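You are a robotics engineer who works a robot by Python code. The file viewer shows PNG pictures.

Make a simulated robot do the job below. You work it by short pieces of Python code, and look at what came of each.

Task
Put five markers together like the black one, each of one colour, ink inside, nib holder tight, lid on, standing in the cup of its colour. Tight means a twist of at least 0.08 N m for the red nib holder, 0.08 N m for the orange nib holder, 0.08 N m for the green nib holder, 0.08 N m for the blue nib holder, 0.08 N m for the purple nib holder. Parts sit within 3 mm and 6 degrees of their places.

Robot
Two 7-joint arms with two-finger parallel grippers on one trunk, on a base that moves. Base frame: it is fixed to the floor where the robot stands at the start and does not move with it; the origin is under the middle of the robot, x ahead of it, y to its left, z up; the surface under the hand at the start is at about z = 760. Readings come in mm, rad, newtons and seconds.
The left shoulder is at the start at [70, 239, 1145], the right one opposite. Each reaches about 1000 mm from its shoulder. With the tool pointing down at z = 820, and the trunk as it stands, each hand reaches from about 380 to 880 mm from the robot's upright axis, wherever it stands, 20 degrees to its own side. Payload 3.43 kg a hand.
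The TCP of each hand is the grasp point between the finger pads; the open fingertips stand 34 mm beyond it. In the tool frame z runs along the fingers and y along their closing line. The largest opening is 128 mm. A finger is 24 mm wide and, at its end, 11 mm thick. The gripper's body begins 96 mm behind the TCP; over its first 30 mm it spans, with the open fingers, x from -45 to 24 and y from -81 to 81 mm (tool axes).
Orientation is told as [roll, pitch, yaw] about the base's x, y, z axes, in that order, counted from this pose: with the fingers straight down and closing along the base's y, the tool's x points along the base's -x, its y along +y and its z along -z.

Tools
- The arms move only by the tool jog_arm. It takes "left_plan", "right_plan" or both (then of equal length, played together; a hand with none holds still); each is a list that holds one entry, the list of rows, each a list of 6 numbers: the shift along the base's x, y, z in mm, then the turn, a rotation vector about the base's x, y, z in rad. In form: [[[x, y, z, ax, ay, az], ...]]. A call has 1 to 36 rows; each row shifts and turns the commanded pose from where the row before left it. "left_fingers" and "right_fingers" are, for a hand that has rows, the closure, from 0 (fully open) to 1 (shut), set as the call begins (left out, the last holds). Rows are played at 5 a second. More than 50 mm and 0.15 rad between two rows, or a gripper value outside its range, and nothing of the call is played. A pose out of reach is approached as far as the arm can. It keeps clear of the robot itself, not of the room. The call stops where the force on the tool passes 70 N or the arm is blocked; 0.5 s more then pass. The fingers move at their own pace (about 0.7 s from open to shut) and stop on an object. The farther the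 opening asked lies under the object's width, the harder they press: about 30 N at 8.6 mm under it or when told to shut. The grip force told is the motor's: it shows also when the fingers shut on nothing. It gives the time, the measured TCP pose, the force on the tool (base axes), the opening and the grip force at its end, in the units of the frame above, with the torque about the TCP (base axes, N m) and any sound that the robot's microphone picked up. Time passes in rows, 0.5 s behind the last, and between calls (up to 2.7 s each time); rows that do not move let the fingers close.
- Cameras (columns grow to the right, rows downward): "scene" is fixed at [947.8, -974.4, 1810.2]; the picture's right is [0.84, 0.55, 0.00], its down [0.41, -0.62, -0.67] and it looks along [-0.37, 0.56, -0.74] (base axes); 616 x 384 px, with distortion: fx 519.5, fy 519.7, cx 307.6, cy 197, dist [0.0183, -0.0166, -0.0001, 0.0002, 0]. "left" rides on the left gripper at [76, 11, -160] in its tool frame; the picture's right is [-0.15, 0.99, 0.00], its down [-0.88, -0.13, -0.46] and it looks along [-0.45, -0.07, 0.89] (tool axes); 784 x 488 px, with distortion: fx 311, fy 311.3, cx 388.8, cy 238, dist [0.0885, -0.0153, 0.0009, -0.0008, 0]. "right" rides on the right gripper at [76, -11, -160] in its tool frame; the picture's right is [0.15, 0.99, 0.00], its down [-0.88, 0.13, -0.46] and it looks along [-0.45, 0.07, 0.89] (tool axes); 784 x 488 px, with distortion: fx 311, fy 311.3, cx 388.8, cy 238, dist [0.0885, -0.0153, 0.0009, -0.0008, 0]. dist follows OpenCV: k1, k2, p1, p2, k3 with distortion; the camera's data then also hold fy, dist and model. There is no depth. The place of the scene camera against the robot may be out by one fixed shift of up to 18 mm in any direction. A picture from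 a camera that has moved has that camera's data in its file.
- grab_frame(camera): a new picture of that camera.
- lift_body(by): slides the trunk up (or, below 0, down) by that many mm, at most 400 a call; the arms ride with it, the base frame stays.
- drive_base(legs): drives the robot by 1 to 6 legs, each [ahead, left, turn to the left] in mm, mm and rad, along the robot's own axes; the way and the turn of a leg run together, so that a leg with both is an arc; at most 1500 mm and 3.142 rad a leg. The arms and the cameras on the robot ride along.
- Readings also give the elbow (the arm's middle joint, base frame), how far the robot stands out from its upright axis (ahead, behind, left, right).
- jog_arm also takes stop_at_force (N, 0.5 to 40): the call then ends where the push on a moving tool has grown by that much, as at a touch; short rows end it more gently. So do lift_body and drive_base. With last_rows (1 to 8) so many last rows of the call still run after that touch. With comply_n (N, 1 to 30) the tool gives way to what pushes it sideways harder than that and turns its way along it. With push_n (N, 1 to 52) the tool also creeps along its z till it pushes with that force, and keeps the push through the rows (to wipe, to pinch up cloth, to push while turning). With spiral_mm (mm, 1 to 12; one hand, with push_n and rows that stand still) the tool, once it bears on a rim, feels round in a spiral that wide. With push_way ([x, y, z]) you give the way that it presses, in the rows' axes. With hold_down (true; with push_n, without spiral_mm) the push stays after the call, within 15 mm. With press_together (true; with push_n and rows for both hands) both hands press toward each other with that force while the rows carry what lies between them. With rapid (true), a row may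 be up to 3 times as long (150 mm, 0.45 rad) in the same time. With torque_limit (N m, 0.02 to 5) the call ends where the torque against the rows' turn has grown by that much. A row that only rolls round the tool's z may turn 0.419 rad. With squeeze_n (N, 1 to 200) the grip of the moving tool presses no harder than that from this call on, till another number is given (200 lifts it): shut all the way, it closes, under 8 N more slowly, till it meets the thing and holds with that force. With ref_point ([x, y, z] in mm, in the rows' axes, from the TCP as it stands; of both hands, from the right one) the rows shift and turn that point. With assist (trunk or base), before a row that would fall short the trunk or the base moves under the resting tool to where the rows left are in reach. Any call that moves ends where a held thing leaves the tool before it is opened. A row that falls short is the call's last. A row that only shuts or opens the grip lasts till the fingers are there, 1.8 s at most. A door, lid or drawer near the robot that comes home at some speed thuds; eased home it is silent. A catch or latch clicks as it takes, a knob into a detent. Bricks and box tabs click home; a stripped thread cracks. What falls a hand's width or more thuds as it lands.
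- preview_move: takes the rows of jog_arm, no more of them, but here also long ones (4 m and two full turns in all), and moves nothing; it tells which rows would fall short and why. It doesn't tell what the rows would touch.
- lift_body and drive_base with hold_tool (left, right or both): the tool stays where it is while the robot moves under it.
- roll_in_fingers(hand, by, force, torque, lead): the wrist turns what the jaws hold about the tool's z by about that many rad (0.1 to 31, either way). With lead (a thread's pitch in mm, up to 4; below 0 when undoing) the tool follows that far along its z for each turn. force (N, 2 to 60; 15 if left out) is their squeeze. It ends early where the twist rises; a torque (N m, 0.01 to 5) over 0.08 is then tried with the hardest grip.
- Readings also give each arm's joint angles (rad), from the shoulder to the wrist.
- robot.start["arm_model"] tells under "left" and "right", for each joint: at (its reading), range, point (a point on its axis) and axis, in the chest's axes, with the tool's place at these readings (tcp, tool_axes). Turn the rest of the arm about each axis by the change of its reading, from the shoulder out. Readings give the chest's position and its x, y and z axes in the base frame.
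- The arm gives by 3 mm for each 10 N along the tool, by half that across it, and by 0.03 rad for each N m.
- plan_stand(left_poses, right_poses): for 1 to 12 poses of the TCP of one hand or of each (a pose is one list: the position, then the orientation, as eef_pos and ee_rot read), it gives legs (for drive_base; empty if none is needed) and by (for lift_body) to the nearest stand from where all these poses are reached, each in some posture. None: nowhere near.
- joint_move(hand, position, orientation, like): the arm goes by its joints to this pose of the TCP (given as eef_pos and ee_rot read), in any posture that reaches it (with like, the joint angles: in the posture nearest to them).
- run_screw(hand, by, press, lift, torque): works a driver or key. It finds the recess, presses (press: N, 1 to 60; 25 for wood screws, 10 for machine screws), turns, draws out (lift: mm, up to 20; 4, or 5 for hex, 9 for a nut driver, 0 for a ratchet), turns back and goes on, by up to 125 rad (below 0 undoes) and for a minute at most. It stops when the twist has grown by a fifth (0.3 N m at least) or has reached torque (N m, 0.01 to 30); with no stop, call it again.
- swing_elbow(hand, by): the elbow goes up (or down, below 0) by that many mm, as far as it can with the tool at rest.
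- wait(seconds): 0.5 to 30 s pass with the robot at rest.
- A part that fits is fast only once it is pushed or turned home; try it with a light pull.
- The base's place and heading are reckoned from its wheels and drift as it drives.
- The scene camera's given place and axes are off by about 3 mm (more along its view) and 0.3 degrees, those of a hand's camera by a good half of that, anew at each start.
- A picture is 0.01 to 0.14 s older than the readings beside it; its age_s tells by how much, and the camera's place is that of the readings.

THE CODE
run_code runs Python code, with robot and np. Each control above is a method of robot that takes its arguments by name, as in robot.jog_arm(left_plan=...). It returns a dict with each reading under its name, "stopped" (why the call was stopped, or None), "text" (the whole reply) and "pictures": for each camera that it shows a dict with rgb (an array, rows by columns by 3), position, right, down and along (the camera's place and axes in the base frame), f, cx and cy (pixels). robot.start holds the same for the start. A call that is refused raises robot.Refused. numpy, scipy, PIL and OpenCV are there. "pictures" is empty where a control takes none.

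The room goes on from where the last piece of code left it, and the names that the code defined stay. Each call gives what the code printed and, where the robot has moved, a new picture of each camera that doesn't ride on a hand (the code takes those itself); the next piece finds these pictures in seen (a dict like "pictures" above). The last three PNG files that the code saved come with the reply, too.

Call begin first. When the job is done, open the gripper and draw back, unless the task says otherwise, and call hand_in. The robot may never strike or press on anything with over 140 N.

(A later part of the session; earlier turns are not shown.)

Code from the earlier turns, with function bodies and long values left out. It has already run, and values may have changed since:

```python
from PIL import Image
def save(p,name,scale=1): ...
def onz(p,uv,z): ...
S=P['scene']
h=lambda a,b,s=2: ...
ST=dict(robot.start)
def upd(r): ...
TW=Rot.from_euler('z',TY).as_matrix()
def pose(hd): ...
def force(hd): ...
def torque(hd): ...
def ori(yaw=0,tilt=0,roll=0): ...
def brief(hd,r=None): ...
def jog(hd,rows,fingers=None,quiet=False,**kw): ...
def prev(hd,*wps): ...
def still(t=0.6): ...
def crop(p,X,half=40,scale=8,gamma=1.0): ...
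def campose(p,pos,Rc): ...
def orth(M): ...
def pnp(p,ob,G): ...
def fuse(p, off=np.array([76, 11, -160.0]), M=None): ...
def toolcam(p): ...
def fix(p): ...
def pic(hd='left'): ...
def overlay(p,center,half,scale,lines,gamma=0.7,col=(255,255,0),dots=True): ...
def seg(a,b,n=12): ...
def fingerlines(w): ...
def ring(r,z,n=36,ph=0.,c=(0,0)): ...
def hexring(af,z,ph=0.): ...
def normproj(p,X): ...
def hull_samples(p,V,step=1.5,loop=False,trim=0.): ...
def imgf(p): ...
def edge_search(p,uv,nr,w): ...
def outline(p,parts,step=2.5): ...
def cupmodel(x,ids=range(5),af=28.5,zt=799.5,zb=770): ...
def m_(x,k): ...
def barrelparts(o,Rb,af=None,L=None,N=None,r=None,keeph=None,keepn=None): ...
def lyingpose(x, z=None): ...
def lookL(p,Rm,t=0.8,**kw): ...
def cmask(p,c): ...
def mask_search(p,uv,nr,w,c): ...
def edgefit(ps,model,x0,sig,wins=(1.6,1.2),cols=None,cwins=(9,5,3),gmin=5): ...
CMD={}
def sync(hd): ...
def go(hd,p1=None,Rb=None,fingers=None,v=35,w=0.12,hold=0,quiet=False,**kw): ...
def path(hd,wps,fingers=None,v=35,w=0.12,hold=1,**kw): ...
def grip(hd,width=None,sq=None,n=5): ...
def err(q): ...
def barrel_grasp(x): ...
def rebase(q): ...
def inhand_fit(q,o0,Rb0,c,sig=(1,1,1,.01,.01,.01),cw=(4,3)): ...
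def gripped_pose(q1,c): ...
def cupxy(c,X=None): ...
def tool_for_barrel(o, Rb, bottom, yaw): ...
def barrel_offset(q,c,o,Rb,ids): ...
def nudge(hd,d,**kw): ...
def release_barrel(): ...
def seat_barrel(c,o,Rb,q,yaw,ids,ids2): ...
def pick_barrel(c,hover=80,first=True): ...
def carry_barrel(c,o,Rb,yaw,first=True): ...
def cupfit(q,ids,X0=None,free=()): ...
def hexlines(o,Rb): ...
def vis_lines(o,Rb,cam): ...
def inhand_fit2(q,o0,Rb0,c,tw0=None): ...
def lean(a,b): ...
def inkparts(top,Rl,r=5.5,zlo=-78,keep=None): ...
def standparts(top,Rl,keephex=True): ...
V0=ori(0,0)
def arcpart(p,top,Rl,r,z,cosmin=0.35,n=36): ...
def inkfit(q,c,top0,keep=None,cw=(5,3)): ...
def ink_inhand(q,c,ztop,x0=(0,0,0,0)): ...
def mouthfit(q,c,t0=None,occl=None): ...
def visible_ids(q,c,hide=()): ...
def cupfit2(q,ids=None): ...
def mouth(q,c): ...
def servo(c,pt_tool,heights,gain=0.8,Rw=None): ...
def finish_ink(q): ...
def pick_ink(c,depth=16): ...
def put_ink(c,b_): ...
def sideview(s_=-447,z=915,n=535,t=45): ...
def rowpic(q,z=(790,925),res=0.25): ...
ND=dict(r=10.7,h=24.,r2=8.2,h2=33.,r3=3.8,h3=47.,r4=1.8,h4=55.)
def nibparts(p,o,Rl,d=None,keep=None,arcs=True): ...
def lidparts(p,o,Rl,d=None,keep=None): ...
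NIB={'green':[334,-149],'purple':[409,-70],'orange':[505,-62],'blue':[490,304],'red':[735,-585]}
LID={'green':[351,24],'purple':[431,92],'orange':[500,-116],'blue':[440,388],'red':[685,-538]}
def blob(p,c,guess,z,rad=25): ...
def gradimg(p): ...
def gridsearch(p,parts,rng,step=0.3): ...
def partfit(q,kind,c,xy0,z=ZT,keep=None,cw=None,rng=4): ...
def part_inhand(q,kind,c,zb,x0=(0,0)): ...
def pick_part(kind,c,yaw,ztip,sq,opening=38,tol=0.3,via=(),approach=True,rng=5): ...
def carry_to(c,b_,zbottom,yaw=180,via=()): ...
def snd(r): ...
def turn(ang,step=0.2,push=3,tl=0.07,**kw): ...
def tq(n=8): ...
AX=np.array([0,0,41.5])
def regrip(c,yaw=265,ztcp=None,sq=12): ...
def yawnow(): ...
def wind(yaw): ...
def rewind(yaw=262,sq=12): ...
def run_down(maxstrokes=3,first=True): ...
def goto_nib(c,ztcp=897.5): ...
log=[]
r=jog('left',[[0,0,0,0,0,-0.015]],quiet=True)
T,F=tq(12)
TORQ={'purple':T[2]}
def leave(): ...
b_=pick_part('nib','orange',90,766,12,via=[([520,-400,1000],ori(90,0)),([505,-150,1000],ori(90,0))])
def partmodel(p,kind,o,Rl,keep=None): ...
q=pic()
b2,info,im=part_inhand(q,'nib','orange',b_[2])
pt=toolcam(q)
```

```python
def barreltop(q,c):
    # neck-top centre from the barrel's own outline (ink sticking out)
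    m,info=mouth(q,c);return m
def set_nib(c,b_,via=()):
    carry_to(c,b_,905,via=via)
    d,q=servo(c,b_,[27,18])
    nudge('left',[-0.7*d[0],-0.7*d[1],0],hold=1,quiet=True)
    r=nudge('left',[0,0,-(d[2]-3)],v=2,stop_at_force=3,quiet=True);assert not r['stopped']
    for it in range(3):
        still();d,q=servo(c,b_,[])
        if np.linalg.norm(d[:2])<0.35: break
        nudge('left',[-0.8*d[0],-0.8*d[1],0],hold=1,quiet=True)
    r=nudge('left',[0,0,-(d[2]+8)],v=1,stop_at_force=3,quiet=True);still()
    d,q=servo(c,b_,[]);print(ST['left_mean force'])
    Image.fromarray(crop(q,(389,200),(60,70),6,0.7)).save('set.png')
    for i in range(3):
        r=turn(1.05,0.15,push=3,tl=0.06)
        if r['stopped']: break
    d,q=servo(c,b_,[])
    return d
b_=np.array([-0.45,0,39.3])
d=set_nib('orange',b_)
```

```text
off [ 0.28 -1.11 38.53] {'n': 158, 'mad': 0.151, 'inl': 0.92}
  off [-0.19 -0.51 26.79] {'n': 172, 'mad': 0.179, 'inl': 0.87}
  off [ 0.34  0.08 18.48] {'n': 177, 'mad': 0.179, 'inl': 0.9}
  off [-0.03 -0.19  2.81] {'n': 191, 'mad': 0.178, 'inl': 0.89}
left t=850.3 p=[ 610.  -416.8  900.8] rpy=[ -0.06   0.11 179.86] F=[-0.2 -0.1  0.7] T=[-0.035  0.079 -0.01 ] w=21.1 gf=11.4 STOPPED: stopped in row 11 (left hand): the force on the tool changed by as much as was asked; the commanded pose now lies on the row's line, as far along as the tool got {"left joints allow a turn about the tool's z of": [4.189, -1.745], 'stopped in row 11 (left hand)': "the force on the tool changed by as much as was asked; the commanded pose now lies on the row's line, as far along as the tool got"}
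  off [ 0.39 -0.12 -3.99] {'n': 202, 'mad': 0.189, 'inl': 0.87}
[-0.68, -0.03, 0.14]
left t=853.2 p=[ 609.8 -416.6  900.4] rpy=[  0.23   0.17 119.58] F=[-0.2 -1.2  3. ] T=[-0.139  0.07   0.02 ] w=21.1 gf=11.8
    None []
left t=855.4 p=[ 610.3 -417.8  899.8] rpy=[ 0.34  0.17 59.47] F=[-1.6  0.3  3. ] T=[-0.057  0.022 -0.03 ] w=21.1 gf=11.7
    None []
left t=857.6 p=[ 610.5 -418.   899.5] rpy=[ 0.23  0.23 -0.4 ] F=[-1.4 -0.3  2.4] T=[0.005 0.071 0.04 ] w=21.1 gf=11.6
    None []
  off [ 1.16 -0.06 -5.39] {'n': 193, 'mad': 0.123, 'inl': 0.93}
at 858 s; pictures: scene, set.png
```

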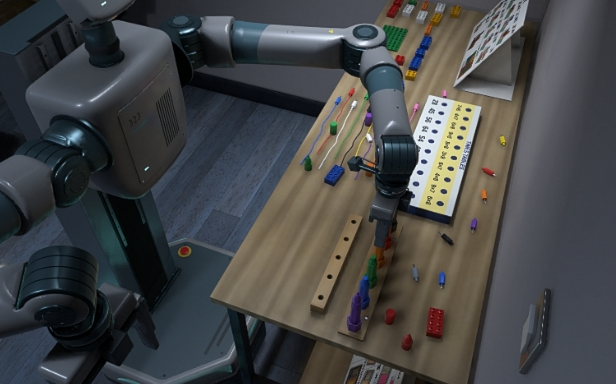

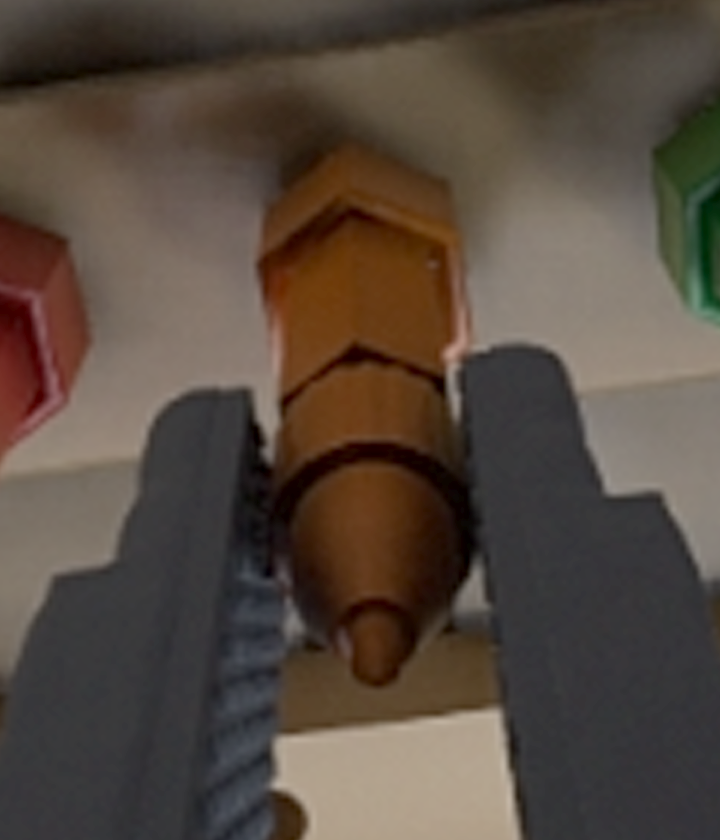

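```python
def turnq(ang,step,push=2,tl=0.06):
    n=int(np.ceil(abs(ang)/step));y0=yawnow()
    r=jog('left',[[0,0,0,0,0,-ang/n]]*n,quiet=True,push_n=push,torque_limit=tl)
    if snd(r): print('SOUND',snd(r))
    return r,np.radians(y0-yawnow())
def recentre(c,ztcp=900,yaw=262,sq=12):
    regrip(c,180,ztcp);still();q=pic();m,info=mouth(q,c);d=q['tcp']+q['Rt']@[0,0,30]-m
    if np.linalg.norm(d[:2])>0.35: nudge('left',np.r_[-0.8*d[:2],0],hold=1,quiet=True)
    wind(yaw);grip('left',sq=sq,n=6)
def run_nib(c,done,fast_until=16.8):
    while done<24:
        recentre(c,sq=12 if done<fast_until-2 else 14)
        z0=pose('left')[0][2];left=np.radians(yawnow()+38)
        while left>0.3:
            if done<fast_until-0.1: a=min(left,fast_until-done,2.7);st=0.15
            else: a=min(left,1.5);st=0.06
            r,t=turnq(a,st);done+=t;left-=t
            if r['stopped']:
                print('stop at',round(done,2),'sank',round(z0-pose('left')[0][2],1));sync('left');return done
        sync('left');print('stroke',round(done,2),'sank',round(z0-pose('left')[0][2],1),force('left').round(1),ST['left_grip_width'])
        if done>fast_until-2.5: pass
    raise RuntimeError('no stop')
def tighten(c,target=0.125,sq=25,step=0.02,nmax=22):
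    if yawnow()<0: recentre(c,899,180,sq)
    else: grip('left',sq=sq,n=4)
    best=0
    for i in range(nmax):
        r=jog('left',[[0,0,0,0,0,-step]],quiet=True);T,F=tq(5)
        if T[2]>target-0.025: T2,F=tq(10);T=(T*5+T2*10)/15
        print(' ',i,round(yawnow(),1),T.round(3),F.round(1),snd(r));best=max(best,T[2])
        if T[2]>target: break
    sync('left');TORQ[c]=best;return best
done=run_nib('orange',3.15)
tighten('orange')
```

```text
stroke 8.38 sank 1.2 [-1.3  0.2  0. ] 21.3
stroke 13.61 sank 1.6 [1.2 0.5 0.2] 21.4
left t=915.5 p=[ 610.1 -418.4  898.3] rpy=[  0.11   0.29 -29.85] F=[0.3 0.6 1.1] T=[ 0.044 -0.081 -0.01 ] w=20.8 gf=10.4 STOPPED: stopped in row 8 (left hand): the torque grew by the amount asked; the commanded pose is now the measured one {"left joints allow a turn about the tool's z of": [0.524, -5.411], 'stopped in row 8 (left hand)': 'the torque grew by the amount asked; the commanded pose is now the measured one'}
stop at 18.7 sank 0.5
  0 178.6 [-0.058  0.084  0.082] [-1.3 -0.3 -0. ] []
  1 177.7 [-0.082  0.166  0.098] [-2.2 -0.2  0. ] []
  2 176.7 [-0.04   0.082  0.096] [-1.7 -0.1 -0.1] []
  3 175.4 [0.02  0.181 0.1  ] [-2.5  0.2  0. ] []
  4 174.4 [-0.019  0.07   0.108] [-1.9 -0.1 -0. ] []
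  5 173.2 [-0.021  0.036  0.108] [-0.8  0.5  0.1] []
  6 171.8 [ 0.009 -0.059  0.111] [ 0.1  1.  -0.1] []
  7 170.9 [0.065 0.093 0.117] [-2.   0.6 -0.1] []
  8 169.7 [ 0.017 -0.055  0.068] [-0.1  0.9  0.1] []
  9 168.6 [ 0.005 -0.066  0.134] [0.4 1.1 0. ] []
at 991 s; pictures: scene
```

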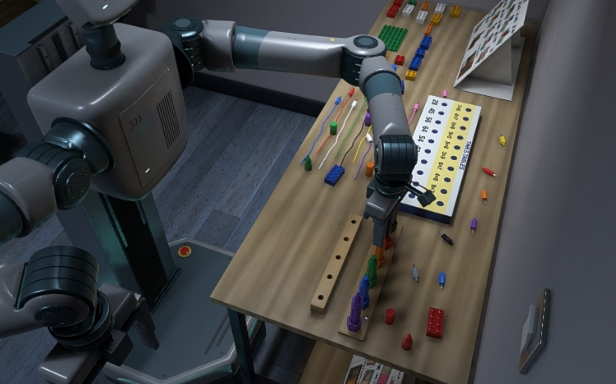

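```python
leave()
xy=cupxy('purple')[:2]
path('left',[(np.r_[CMD['left'][0][:2],985],ori(180,0)),(np.r_[xy,985],ori(180,0)),(np.r_[xy,950],ori(180,0))],fingers=1-36/128);still()
d,q=servo('purple',AX,[6,-7])
if np.abs(d[:2]).max()>0.4: nudge('left',np.r_[-0.7*d[:2],0],hold=1,quiet=True)
tighten('purple',0.13,step=0.025)
leave()
b_=pick_part('nib','green',180,766,12,via=[([520,-450,1000],ori(180,0)),([380,-200,980],ori(180,0))])
```

```text
[]
  off [-2.06  0.03 42.61] {'n': 152, 'mad': 0.155, 'inl': 0.86}
  off [-0.16  0.15  4.89] {'n': 178, 'mad': 0.148, 'inl': 0.88}
  off [ 0.19 -0.2  -6.37] {'n': 188, 'mad': 0.123, 'inl': 0.89}
  0 179.0 [ 0.036 -0.036  0.113] [1.2 0.9 0.5] []
  1 177.7 [ 0.04  -0.027  0.122] [1.  1.2 0.6] []
  2 176.5 [ 0.031 -0.017  0.136] [0.8 1.4 0.5] []
[]
Traceback (most recent call last):
  File "code74", line 9, in <module>
    b_=pick_part('nib','green',180,766,12,via=[([520,-450,1000],ori(180,0)),([380,-200,980],ori(180,0))])
  File "code61", line 40, in pick_part
    if approach: path('left',list(via)+[(np.r_[xy,930],Rg),(np.r_[xy,862],Rg)],fingers=1-50/128)
                 ~~~~^^^^^^^^^^^^^^^^^^^^^^^^^^^^^^^^^^^^^^^^^^^^^^^^^^^^^^^^^^^^^^^^^^^^^^^^^^^
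  File "code26", line 18, in path
    if 'every row' not in tx: raise RuntimeError(tx)
                              ^^^^^^^^^^^^^^^^^^^^^^
RuntimeError: left hand would fall short: row 3, 4 (row 3: joint 4 at its end (1 is at the shoulder); short by 11.0 mm and 0.0 rad; the last pose is in reach with the trunk moved by 50.0 mm; with assist the robot looks for a place from which the rows are in reach)
at 1033 s; pictures: scene
```

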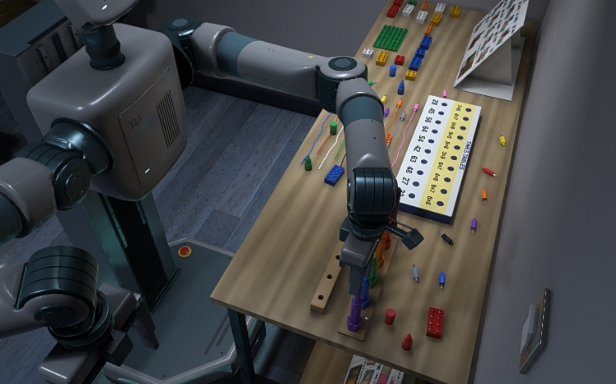

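```python
path('left',[([520,-450,1000],ori(180,0)),([430,-250,930],ori(180,0))])
def lift(by):
    upd(robot.lift_body(by=by));still(1.0);sync('left');sync('right');print(ST['trunk travel left (down, up)'],ST['chest position'])
lift(90)
print(prev('left',([380,-200,950],ori(180,0)),([327,-161,930],ori(180,0)),([327,-161,800],ori(180,0))))
b_=pick_part('nib','green',180,766,12,via=[([380,-200,950],ori(180,0))])
```

```text
[-714.0, 226.0] [61.7, -462.6, 1231.9]
every row is in reach
  fused-cmd [-1.26 -0.59  0.05] [-0.2   0.02  0.09]
hover [ 327.365 -160.748] [ 327.795 -161.448  760.3  ] {'n': 87, 'mad': 0.181, 'inl': 0.87}
  low [ -0.36  -0.14 -39.2 ] {'n': 114, 'mad': 0.197, 'inl': 0.82}
  low [ -0.41  -0.15 -39.3 ] {'n': 113, 'mad': 0.23, 'inl': 0.81}
  low [ -0.41  -0.13 -39.3 ] {'n': 113, 'mad': 0.234, 'inl': 0.83}
  low [ -0.4   -0.28 -40.95] {'n': 112, 'mad': 0.307, 'inl': 0.8}
left t=1053.2 p=[ 328.  -160.6  801.2] rpy=[ -0.34  -0.11 179.69] F=[ 0.2 -1.   1.4] T=[-0.016 -0.027  0.01 ] w=21.0 gf=11.4
inhand [ 0.577  0.073 39.776] {'n': 76, 'mad': 0.199, 'inl': 0.95}
at 1057 s; pictures: scene, pick.png
```

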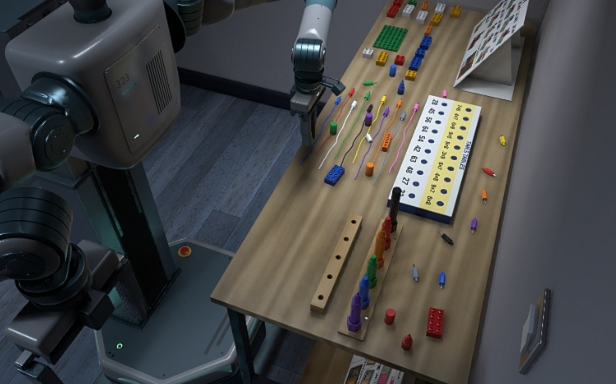

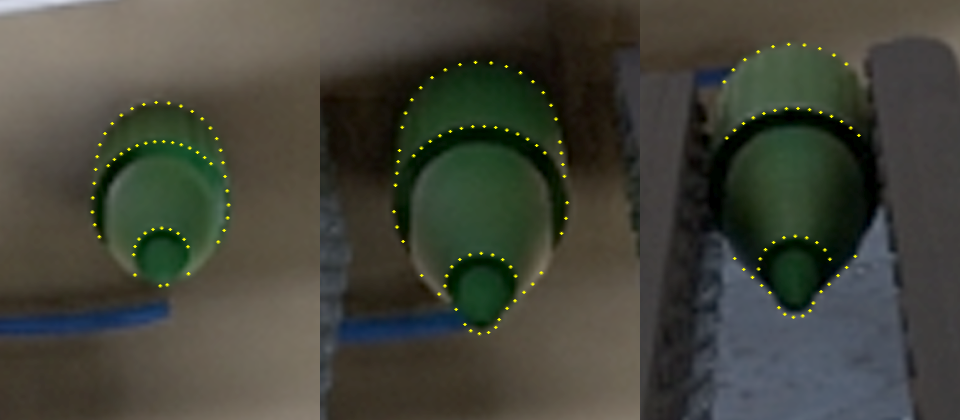

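```python
path('left',[([400,-220,960],ori(180,0)),([480,-300,1085],ori(180,0))])
lift(-90)
d=set_nib('green',b_)
assert d[2]<-4
done=run_nib('green',3.15)
tighten('green',0.13,step=0.03)
leave()
```

```text
[-624.0, 316.0] [61.3, -462.0, 1144.8]
  off [ 0.23 -0.04 39.89] {'n': 143, 'mad': 0.184, 'inl': 0.89}
  off [-0.74  0.06 26.87] {'n': 155, 'mad': 0.213, 'inl': 0.87}
  off [ 0.61 -0.37 17.36] {'n': 159, 'mad': 0.196, 'inl': 0.9}
  off [-0.21  0.24  3.05] {'n': 170, 'mad': 0.205, 'inl': 0.89}
left t=1076.0 p=[ 607.8 -477.8  901.5] rpy=[   0.      0.17 -179.74] F=[-0.1  0.1  0.3] T=[ 0.059 -0.012  0.02 ] w=21.0 gf=12.0 STOPPED: stopped in row 11 (left hand): the force on the tool changed by as much as was asked; the commanded pose now lies on the row's line, as far along as the tool got {"left joints allow a turn about the tool's z of": [4.189, -1.745], 'stopped in row 11 (left hand)': "the force on the tool changed by as much as was asked; the commanded pose now lies on the row's line, as far along as the tool got"}
  off [-0.42  0.31 -2.94] {'n': 174, 'mad': 0.196, 'inl': 0.9}
[-0.35, -0.01, 0.38]
left t=1078.8 p=[ 608.4 -477.5  901.1] rpy=[  0.    -0.11 119.81] F=[1.2 0.6 2.8] T=[ 0.074 -0.087  0.02 ] w=21.0 gf=12.0
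    None []
left t=1081.0 p=[ 609.  -477.1  901.6] rpy=[ 0.11  0.06 59.36] F=[1.6 0.4 2.8] T=[ 0.028 -0.108  0.   ] w=21.0 gf=12.1
    None []
left t=1083.2 p=[ 608.  -477.   900.7] rpy=[ 0.   -0.23 -0.52] F=[ 1.9 -0.5  2.4] T=[-0.03  -0.096  0.06 ] w=21.0 gf=11.9
    None []
  off [-1.39  0.49 -3.84] {'n': 181, 'mad': 0.13, 'inl': 0.96}
Traceback (most recent call last):
  File "code76", line 5, in <module>
    assert d[2]<-4
           ^^^^^^^
AssertionError
at 1083 s; pictures: scene, set.png
```

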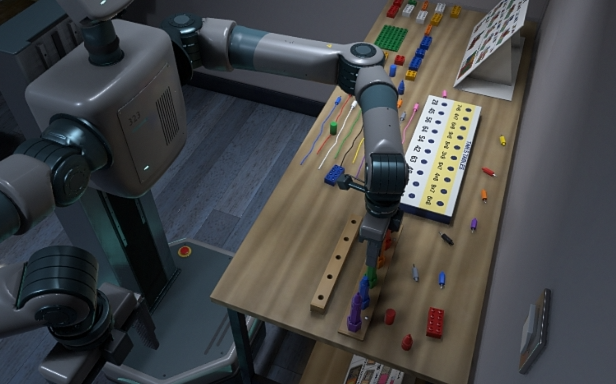

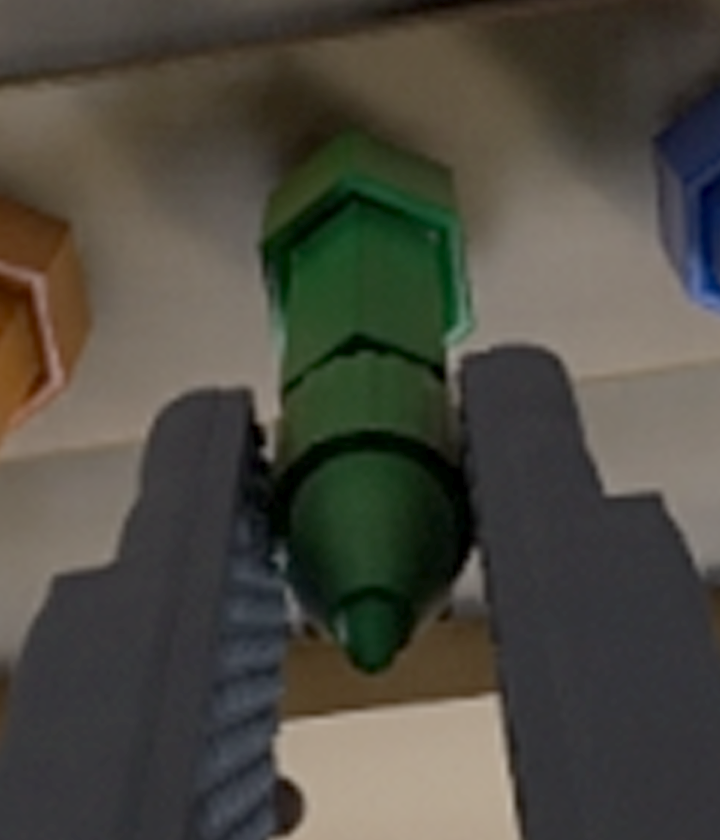

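```python
done=run_nib('green',3.15)
tighten('green',0.13,step=0.03)
leave()
```

```text
stroke 8.39 sank 2.2 [1.1 0.8 2. ] 21.6
stroke 13.62 sank 2.1 [0.  0.6 2.2] 21.5
left t=1140.9 p=[ 610.  -477.3  897.4] rpy=[ -0.11   0.52 -25.15] F=[-0.5 -1.1  1.4] T=[-0.009  0.053  0.02 ] w=21.2 gf=11.5 STOPPED: stopped in row 7 (left hand): the torque grew by the amount asked; the commanded pose is now the measured one {"left joints allow a turn about the tool's z of": [0.524, -5.411], 'stopped in row 7 (left hand)': 'the torque grew by the amount asked; the commanded pose is now the measured one'}
stop at 18.64 sank 3.6
  0 178.1 [0.101 0.11  0.054] [-1.   0.   0.2] []
  1 176.9 [ 0.04  -0.043  0.084] [0.1 0.1 0.1] []
  2 175.1 [-0.12   0.013  0.098] [-0.8 -2.   0. ] []
  3 173.2 [-0.069 -0.095  0.112] [ 0.8 -1.8 -0. ] []
  4 171.9 [-0.076 -0.082  0.121] [ 1.5 -1.6  0.2] []
  5 169.9 [ 0.044 -0.038  0.117] [ 1.2 -0.   0.1] []
  6 168.3 [-0.079 -0.076  0.14 ] [ 1.9 -1.4  0.1] []
[]
at 1195 s; pictures: scene
```

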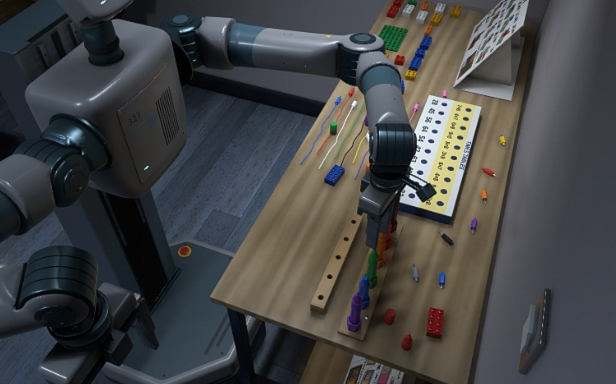

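```python
for uv in [(1138,215),(1278,250),(1310,60)]:
    print(TW.T@onz(S,h(*uv,2.5),760))
print(prev('left',([520,-300,1000],ori(135,0)),([470,0,1000],ori(90,0)),([430,280,960],ori(90,0)),([490,304,930],ori(90,0)),([490,304,800],ori(90,0)),([440,388,800],ori(90,0))))
path('left',[([520,-300,1000],ori(135,0)),([470,0,1000],ori(90,0)),([430,260,950],ori(90,0))],fingers=0);still();G1=pic()
save(G1,'a.png',2)
```

```text
[653.257 404.16  760.   ]
[839.087 393.634 760.   ]
[825.459 909.654 760.   ]
every row is in reach
at 1202 s; pictures: scene, a.png
```

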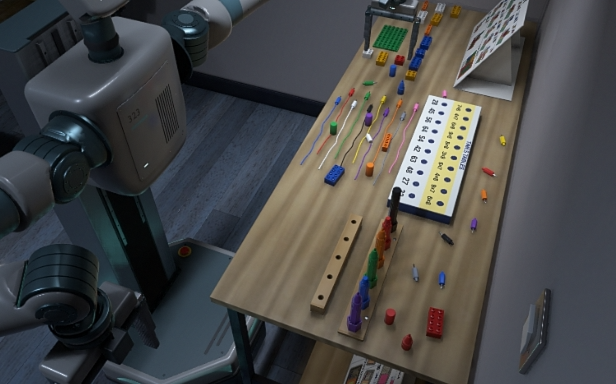

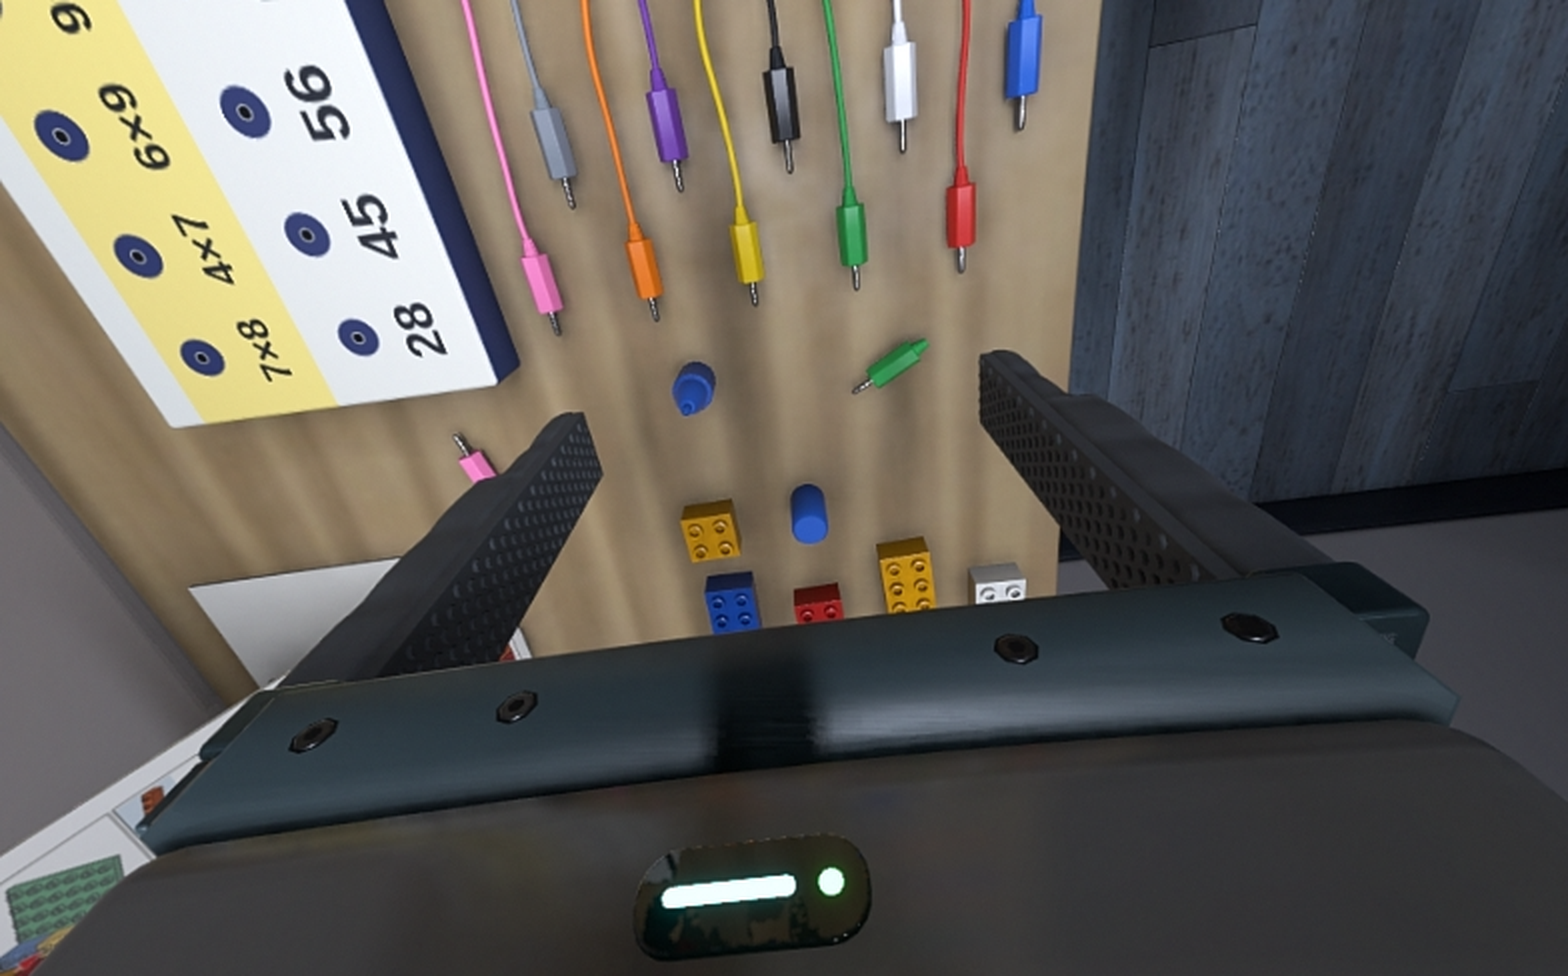

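```python
g=onz(G1,h(693,385),780);o,info,im=partfit(G1,'nib','blue',g[:2],rng=5);print(g,o,info);NIB['blue']=o[:2]
g=onz(G1,h(809,513),779);o,info,im2=partfit(G1,'lid','blue',g[:2],rng=5);print(g,o,info);LID['blue']=o[:2]
print('yellow brick',onz(G1,h(738,528),779),onz(G1,h(880,558),779),'red',onz(G1,h(818,600),779))
b_=pick_part('nib','blue',90,766,12,tol=0.45)
b_[0]+=0.1
d=set_nib('blue',b_,via=[([470,0,1000],ori(120,0))])
```

```text
[482.799 286.861 780.   ] [483.472 289.553 760.3  ] {'n': 58, 'mad': 0.157, 'inl': 1.0}
[429.793 379.279 779.   ] [430.277 379.104 760.3  ] {'n': 48, 'mad': 0.058, 'inl': 1.0}
yellow brick [475.278 383.15  779.   ] [389.066 419.488 779.   ] red [432.674 446.752 779.   ]
  fused-cmd [ 0.61 -1.4   0.88] [ 0.14  0.15 -0.28]
hover [483.472 289.553] [484.683 290.241 760.3  ] {'n': 88, 'mad': 0.203, 'inl': 0.92}
  low [  0.28  -0.85 -38.8 ] {'n': 115, 'mad': 0.369, 'inl': 0.75}
  low [  0.03   0.16 -38.53] {'n': 116, 'mad': 0.303, 'inl': 0.81}
left t=1212.9 p=[485.2 288.8 799.6] rpy=[-0.    0.4  90.13] F=[-0.1  0.1 -0.5] T=[0.014 0.018 0.03 ] w=21.3 gf=11.5
inhand [ 0.419  0.184 39.018] {'n': 76, 'mad': 0.47, 'inl': 0.63}
  off [ 0.27  0.31 39.5 ] {'n': 155, 'mad': 0.213, 'inl': 0.81}
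  off [ 0.27  0.29 27.84] {'n': 164, 'mad': 0.241, 'inl': 0.82}
  off [ 0.4   0.4  17.84] {'n': 172, 'mad': 0.219, 'inl': 0.83}
  off [-0.26 -0.94  2.25] {'n': 184, 'mad': 0.188, 'inl': 0.85}
  off [-0.03  0.14  1.63] {'n': 186, 'mad': 0.214, 'inl': 0.8}
left t=1235.8 p=[ 607.4 -538.5  900.8] rpy=[ -0.06   0.29 179.92] F=[0.4 0.4 0.8] T=[ 0.029 -0.057 -0.01 ] w=21.3 gf=11.7 STOPPED: stopped in row 9 (left hand): the force on the tool changed by as much as was asked; the commanded pose now lies on the row's line, as far along as the tool got {"left joints allow a turn about the tool's z of": [4.189, -1.745], 'stopped in row 9 (left hand)': "the force on the tool changed by as much as was asked; the commanded pose now lies on the row's line, as far along as the tool got"}
  off [ 0.57 -0.5  -3.22] {'n': 188, 'mad': 0.212, 'inl': 0.81}
[1.05, 0.74, 0.7]
left t=1238.6 p=[ 607.6 -538.4  900.4] rpy=[  0.06   0.06 119.92] F=[1.  0.8 3.2] T=[ 0.091 -0.152  0.01 ] w=21.3 gf=11.4
    None []
left t=1240.7 p=[ 607.9 -537.8  900.8] rpy=[-0.06  0.   59.87] F=[-0.7  1.2  3.1] T=[0.031 0.004 0.   ] w=21.3 gf=11.3
    None []
left t=1243.0 p=[ 608.  -537.3  900.5] rpy=[ 0.11  0.23 -0.46] F=[0.4 1.5 2.5] T=[ 0.157 -0.033  0.03 ] w=21.3 gf=11.3
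    None []
  off [-0.63  0.12 -3.92] {'n': 200, 'mad': 0.118, 'inl': 0.95}
at 1243 s; pictures: scene, pick.png, set.png
```

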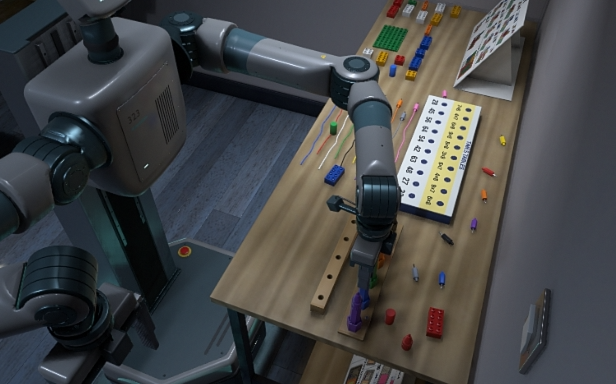

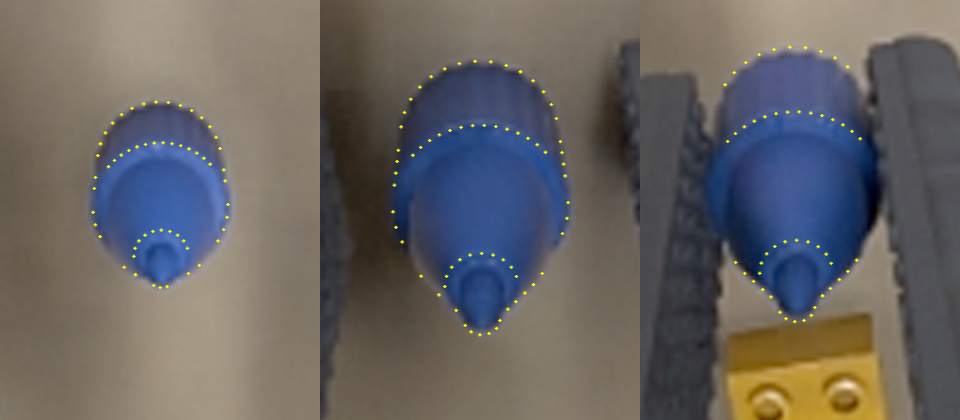

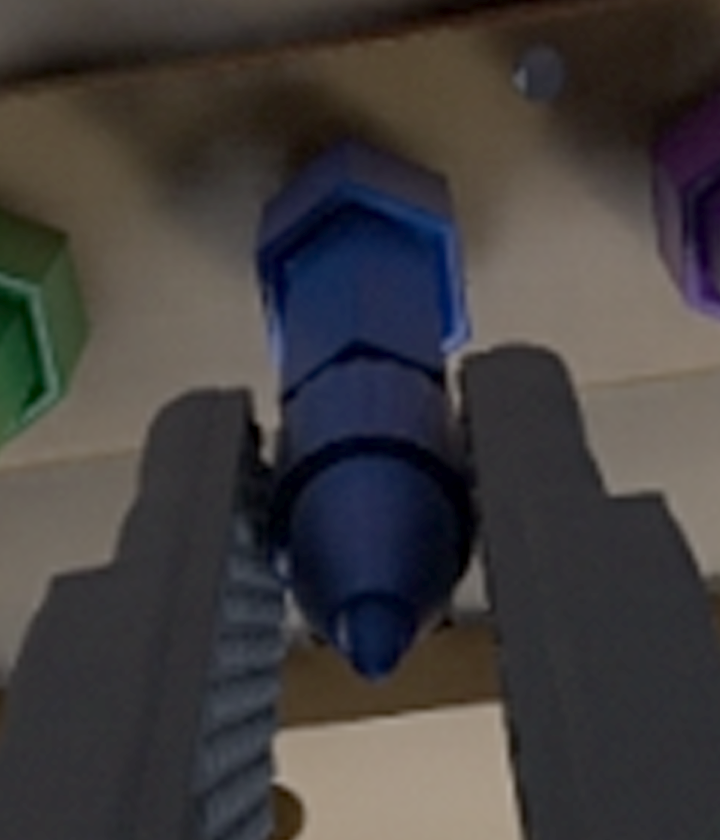

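```python
done=run_nib('blue',3.15)
tighten('blue',0.13,step=0.03)
leave()
print(prev('left',([680,-560,1000],ori(90,0)),([735,-585,930],ori(90,0)),([735,-585,800],ori(90,0)),([685,-538,800],ori(90,0))))
```

```text
stroke 8.38 sank 2.0 [1.1 0.5 2.9] 20.8
stroke 13.61 sank 2.2 [-0.   1.9  3.6] 21.1
left t=1299.9 p=[ 607.7 -538.7  897.9] rpy=[  0.06  -0.06 -29.56] F=[-0.2  0.   1.3] T=[ 0.074 -0.036 -0.02 ] w=21.2 gf=11.1 STOPPED: stopped in row 8 (left hand): the torque grew by the amount asked; the commanded pose is now the measured one {"left joints allow a turn about the tool's z of": [0.524, -5.411], 'stopped in row 8 (left hand)': 'the torque grew by the amount asked; the commanded pose is now the measured one'}
stop at 18.7 sank 2.0
  0 178.8 [ 0.021 -0.019  0.066] [0.7 1.1 0.4] []
  1 177.0 [ 0.021 -0.027  0.088] [ 0.7  1.1 -0. ] []
  2 175.5 [ 0.041 -0.015  0.095] [0.5 1.3 0.1] []
  3 173.6 [ 0.039 -0.018  0.096] [0.7 1.2 0.1] []
  4 171.8 [ 0.041 -0.026  0.111] [0.9 1.5 0. ] []
  5 170.2 [0.127 0.003 0.11 ] [0.7 2.2 0.1] []
  6 168.2 [ 0.025 -0.019  0.127] [0.8 1.6 0.1] []
  7 166.7 [ 0.028 -0.034  0.137] [0.8 1.6 0. ] []
[]
left hand would fall short: row 2, 3 (row 2: joint 2 at its end (1 is at the shoulder); short by 31.0 mm and 0.0 rad; another posture of the arm reaches the last pose; with assist the robot looks for a place from which the rows are in reach)
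at 1365 s; pictures: scene
```

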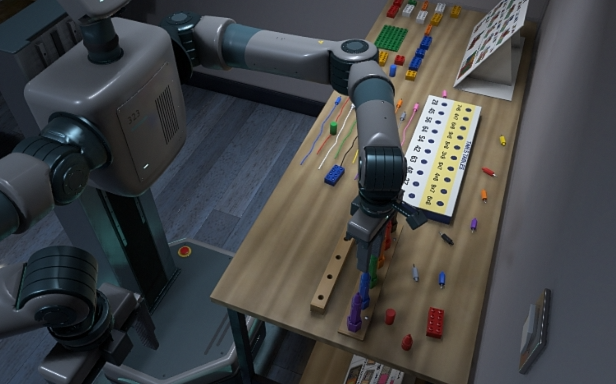

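```python
path('left',[(np.r_[CMD['left'][0][:2],1000],ori(180,0)),([560,-450,1000],ori(90,0)),([560,-400,1000],ori(0,0))])
r=upd(robot.drive_base(legs=[[0,-180,0]]));still(2.0);sync('left');sync('right');brief('left');print(ST['robot x, y, heading'],r['stopped'])
print(prev('left',([700,-560,980],ori(0,0)),([735,-585,930],ori(0,0)),([735,-585,800],ori(0,0)),([685,-538,800],ori(0,0)),([609,-357,1000],ori(90,0)),([609,-357,900],ori(180,0))))
path('left',[([720,-565,990],V0),([720,-565,920],V0)],fingers=0);still();G2=pic();save(G2,'a.png',2)
```

```text
left t=1376.0 p=[ 559.7 -579.4  999. ] rpy=[0.17 0.29 0.11] F=[ 0.2 -0.1  0.4] T=[-0.02   0.004 -0.01 ] w=35.9 gf=0.2
[92.7, -639.9, 0.203] None
every row is in reach
at 1379 s; pictures: scene, a.png
```

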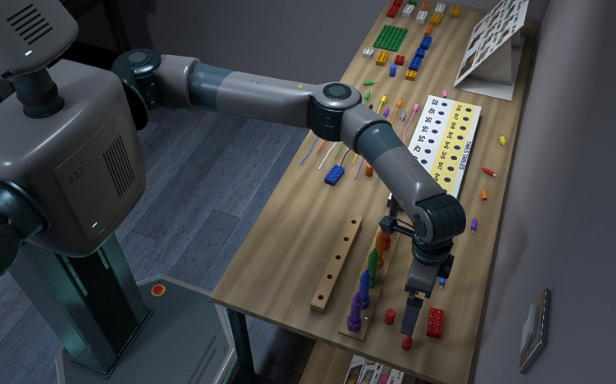

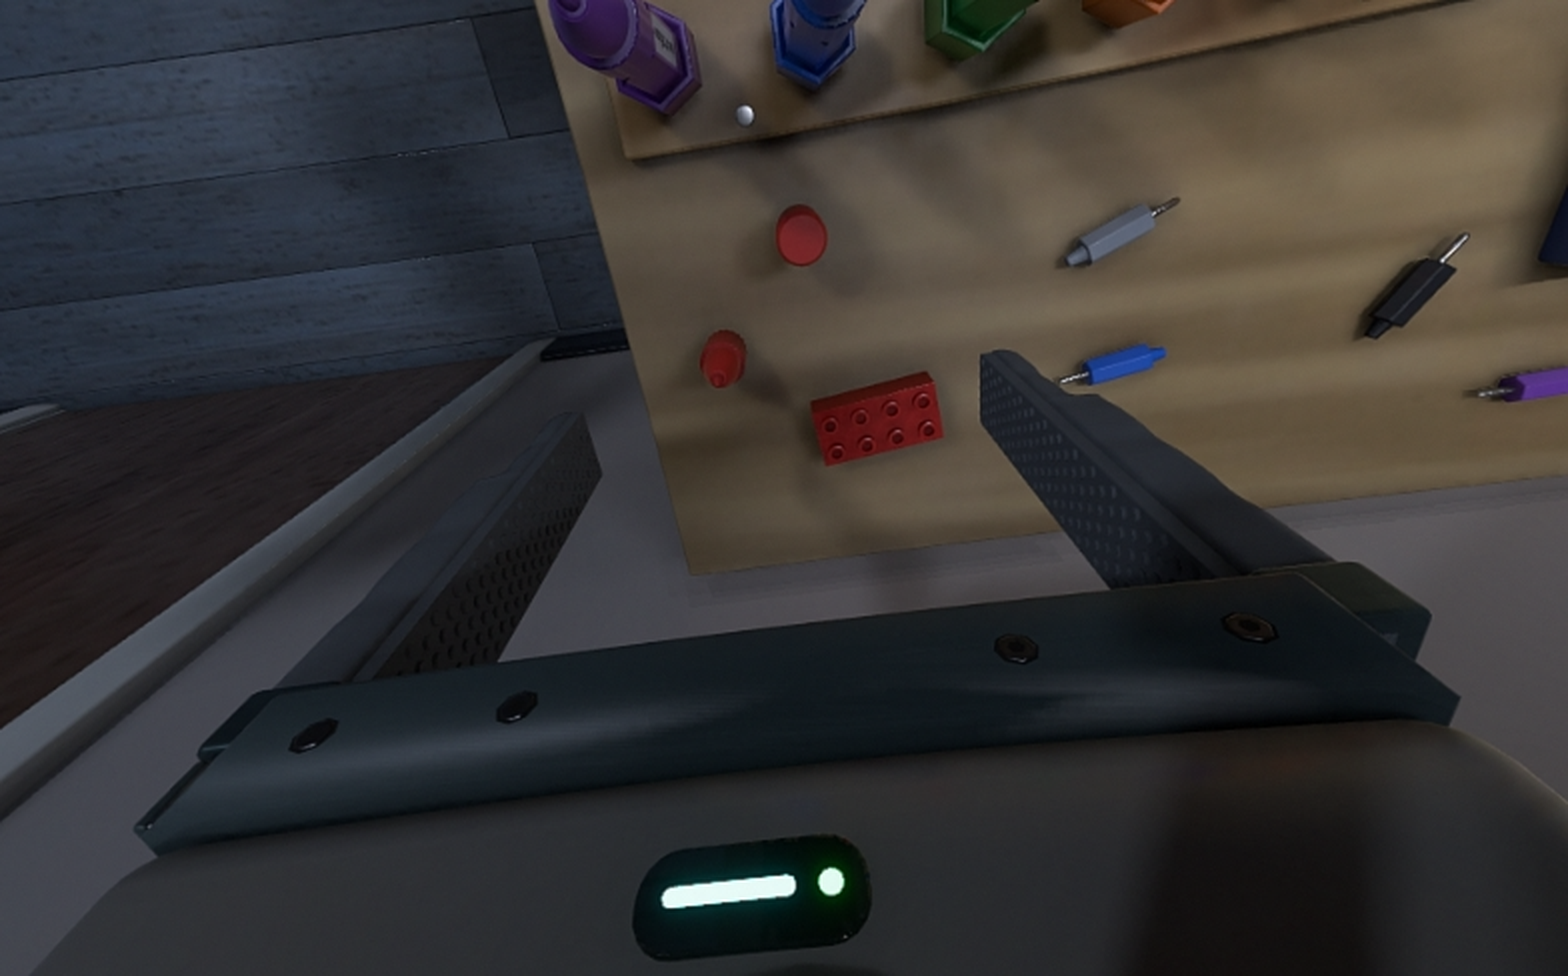

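```python
g=onz(G2,h(723,356),780);o,info,im=partfit(G2,'nib','red',g[:2],rng=5);print(g,o,info);NIB['red']=o[:2]
g=onz(G2,h(801,234),779);o,info,im2=partfit(G2,'lid','red',g[:2],rng=5);print(g,o,info);LID['red']=o[:2]
print('brick corner',onz(G2,h(812,410),779))
b_=pick_part('nib','red',0,766,12,tol=0.45)
b_[0]+=0.05
def carry_to(c,b_,zbottom,yaw=180,via=(),mid=True):
    Rg=ori(yaw,0);p0,Ra=CMD['left'];tgt=np.r_[cupxy(c)[:2],zbottom+b_[2]]
    path('left',[(np.r_[p0[:2],1000],Ra)]+list(via)+([([520,min(-250,tgt[1]+60),1000],Rg)] if MID else [])+[(np.r_[tgt[:2],1000],Rg),(tgt,Rg)]);still()
MID=False
d=set_nib('red',b_,via=[([660,-480,1000],ori(90,0))])
```

```text
[ 725.932 -592.995  780.   ] [ 728.337 -593.651  760.3  ] {'n': 56, 'mad': 0.223, 'inl': 0.84}
[ 676.786 -547.696  779.   ] [ 676.708 -548.094  760.3  ] {'n': 66, 'mad': 0.161, 'inl': 0.92}
brick corner [ 760.932 -553.1    779.   ]
  fused-cmd [-0.68 -0.45  0.05] [0.06 0.22 0.21]
hover [ 728.337 -593.651] [ 727.993 -594.429  760.3  ] {'n': 87, 'mad': 0.23, 'inl': 0.8}
  low [ -0.44  -0.13 -38.85] {'n': 116, 'mad': 0.414, 'inl': 0.64}
  low [ -0.45  -0.2  -39.06] {'n': 115, 'mad': 0.37, 'inl': 0.62}
  low [ -0.53  -0.2  -39.01] {'n': 115, 'mad': 0.4, 'inl': 0.63}
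  low [ -0.27   0.15 -37.99] {'n': 118, 'mad': 0.399, 'inl': 0.67}
left t=1391.6 p=[ 729.3 -593.8  800. ] rpy=[-0.06 -0.11 -0.34] F=[-0.8 -0.1 -0.6] T=[ 0.014  0.018 -0.01 ] w=20.9 gf=11.6
inhand [-0.141  0.086 38.801] {'n': 76, 'mad': 0.245, 'inl': 0.72}
  off [ 0.26 -0.85 40.04] {'n': 180, 'mad': 0.174, 'inl': 0.92}
  off [-1.07  0.77 26.56] {'n': 192, 'mad': 0.189, 'inl': 0.88}
  off [ 0.63 -1.13 18.52] {'n': 208, 'mad': 0.159, 'inl': 0.94}
  off [-0.59  0.67  2.67] {'n': 209, 'mad': 0.169, 'inl': 0.9}
  off [0.46 0.1  3.27] {'n': 213, 'mad': 0.19, 'inl': 0.93}
  off [0.42 0.18 3.19] {'n': 214, 'mad': 0.191, 'inl': 0.94}
left t=1415.5 p=[ 609.7 -357.1  903.9] rpy=[ -0.34  -0.46 179.63] F=[-0.1  0.7  1.2] T=[-0.013  0.033  0.02 ] w=20.7 gf=11.3 STOPPED: stopped in row 8 (left hand): the force on the tool changed by as much as was asked; the commanded pose now lies on the row's line, as far along as the tool got {"left joints allow a turn about the tool's z of": [3.84, -2.094], 'stopped in row 8 (left hand)': "the force on the tool changed by as much as was asked; the commanded pose now lies on the row's line, as far along as the tool got"}
  off [-0.42 -1.5  -0.49] {'n': 215, 'mad': 0.188, 'inl': 0.91}
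[-0.05, 0.19, -0.07]
left t=1418.3 p=[ 607.1 -356.5  900.4] rpy=[ -0.46  -0.34 119.46] F=[0.1 1.4 3.5] T=[0.14  0.032 0.05 ] w=20.7 gf=12.3
    None []
left t=1420.5 p=[ 607.2 -356.6  900.1] rpy=[ 0.11 -0.52 59.59] F=[-0.2  1.7  2.4] T=[0.106 0.019 0.03 ] w=20.7 gf=11.8
    None []
left t=1422.7 p=[ 610.4 -356.   898.1] rpy=[ 0.11 -0.06 -0.74] F=[-0.1  2.6  3.4] T=[ 0.18  -0.017  0.01 ] w=20.7 gf=11.0
    None []
  off [ 0.21 -0.88 -5.46] {'n': 196, 'mad': 0.138, 'inl': 0.92}
at 1423 s; pictures: scene, pick.png, set.png
```

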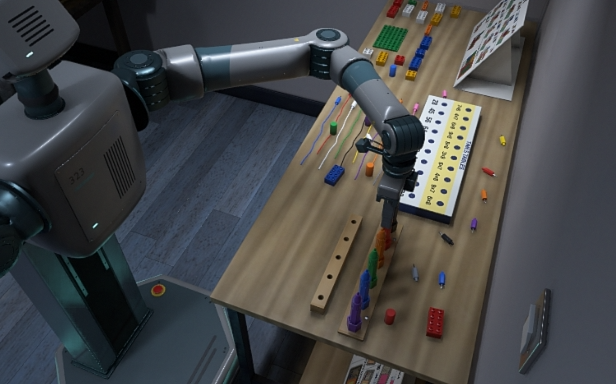

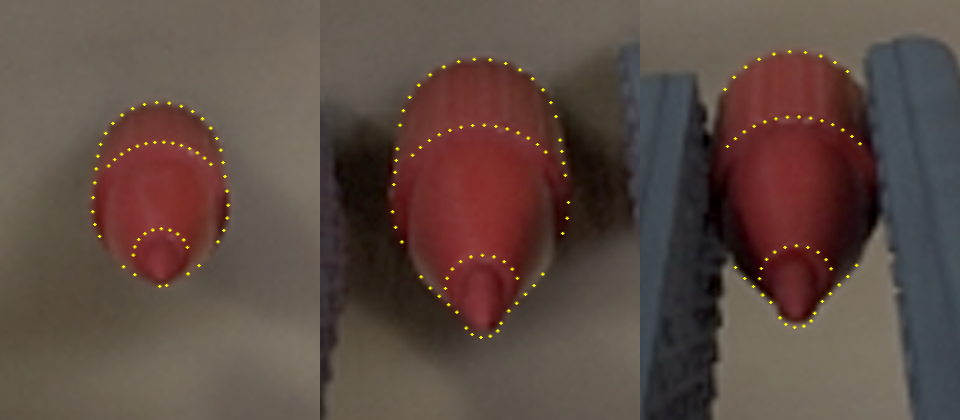

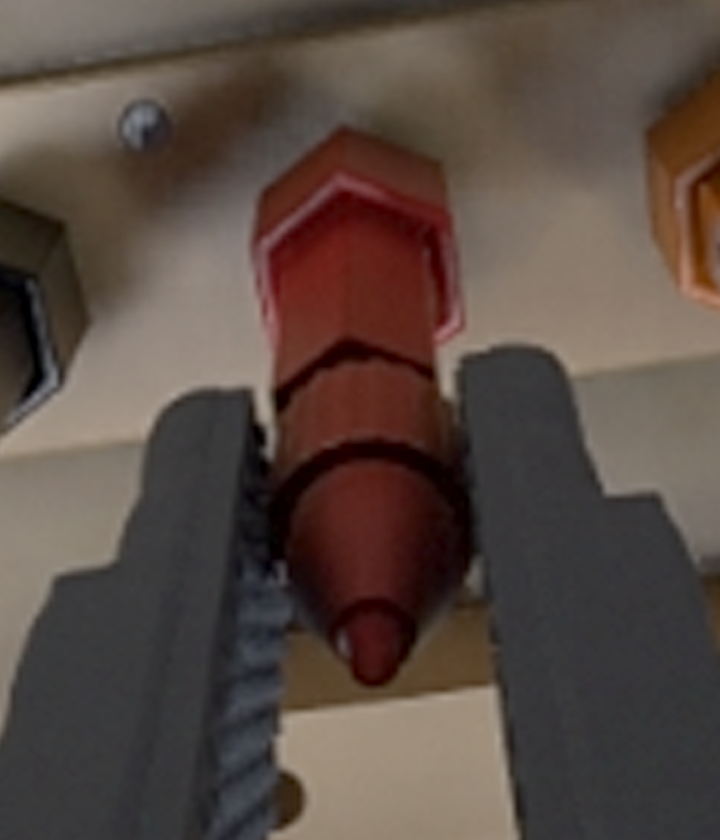

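```python
def run_nib(c,done,fast_until=16.8,yend=-25,ystart=275):
    while done<24:
        recentre(c,yaw=ystart,sq=12)
        z0=pose('left')[0][2];left=np.radians(yawnow()-yend)
        while left>0.3:
            if done<fast_until-0.1: a=min(left,fast_until-done,2.7);st=0.15
            else: a=min(left,1.5);st=0.06
            r,t=turnq(a,st);done+=t;left-=t
            if r['stopped']:
                print('stop at',round(done,2),'sank',round(z0-pose('left')[0][2],1));sync('left');return done
        sync('left');print('stroke',round(done,2),'sank',round(z0-pose('left')[0][2],1),force('left').round(1),ST['left_grip_width'])
    raise RuntimeError('no stop')
def yawnow():
    R_=pose('left')[1];y=np.degrees(np.arctan2(-R_[1,0],-R_[0,0]));return (y+65)%360-65
done=run_nib('red',3.15)
assert done>18
tighten('red',0.13,step=0.03)
leave()
path('left',[(np.r_[CMD['left'][0][:2],1000],CMD['left'][1]),([580,-420,1000],ori(90,0)),([560,-450,1000],ori(0,0))])
print(prev('left',([520,-478,1000],ori(0,15)),([535,-478,915],ori(0,45))))
SV1=sideview(-450,z=925);Image.fromarray(rowpic(SV1)).save('b.png');print(TORQ)
```

```text
stroke 8.38 sank 3.4 [1.2 0.4 1.4] 21.4
stroke 13.62 sank 2.5 [-1.3  0.4  2.3] 21.1
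stroke 18.86 sank 1.3 [-0.5  0.4  2.6] 20.7
left t=1491.0 p=[ 607.3 -355.1  900.7] rpy=[ -0.17  -0.06 -97.46] F=[ 0.7 -0.2  0.4] T=[ 0.019 -0.055 -0.03 ] w=21.5 gf=12.1 STOPPED: stopped in row 5 (left hand): the torque grew by the amount asked; the commanded pose is now the measured one {"left joints allow a turn about the tool's z of": [5.236, -0.698], 'stopped in row 5 (left hand)': 'the torque grew by the amount asked; the commanded pose is now the measured one'}
stop at 19.08 sank 0.3
  0 261.1 [-0.054  0.007  0.058] [-1.1 -0.5  0.1] []
  1 259.5 [-0.071  0.041  0.082] [-1.5 -0.6 -0.1] []
  2 257.8 [ 0.015 -0.105  0.094] [-0.1 -0.2 -0.1] []
  3 256.1 [-0.039  0.036  0.098] [-1.6 -0.4 -0.1] []
  4 254.2 [ 0.007 -0.041  0.103] [-0.6 -0.3  0. ] []
  5 252.8 [ 0.015 -0.075  0.104] [0.1 0.  1.9] []
  6 251.0 [-0.035  0.041  0.114] [-1.6 -0.5 -0. ] []
  7 249.2 [-0.014 -0.069  0.127] [-0.1 -0.1 -0.1] []
  8 247.4 [ 0.004 -0.069  0.132] [0.7 0.4 1.5] []
[]
every row is in reach
[ 608.449 -475.677    0.882   -0.003] {'n': 282, 'mad': 0.139, 'inl': 0.96}
{'purple': np.float64(0.13599999999999995), 'orange': np.float64(0.13399999999999998), 'green': np.float64(0.13999999999999996), 'blue': np.float64(0.13733333333333328), 'red': np.float64(0.13199999999999998)}
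at 1564 s; pictures: scene, b.png
```

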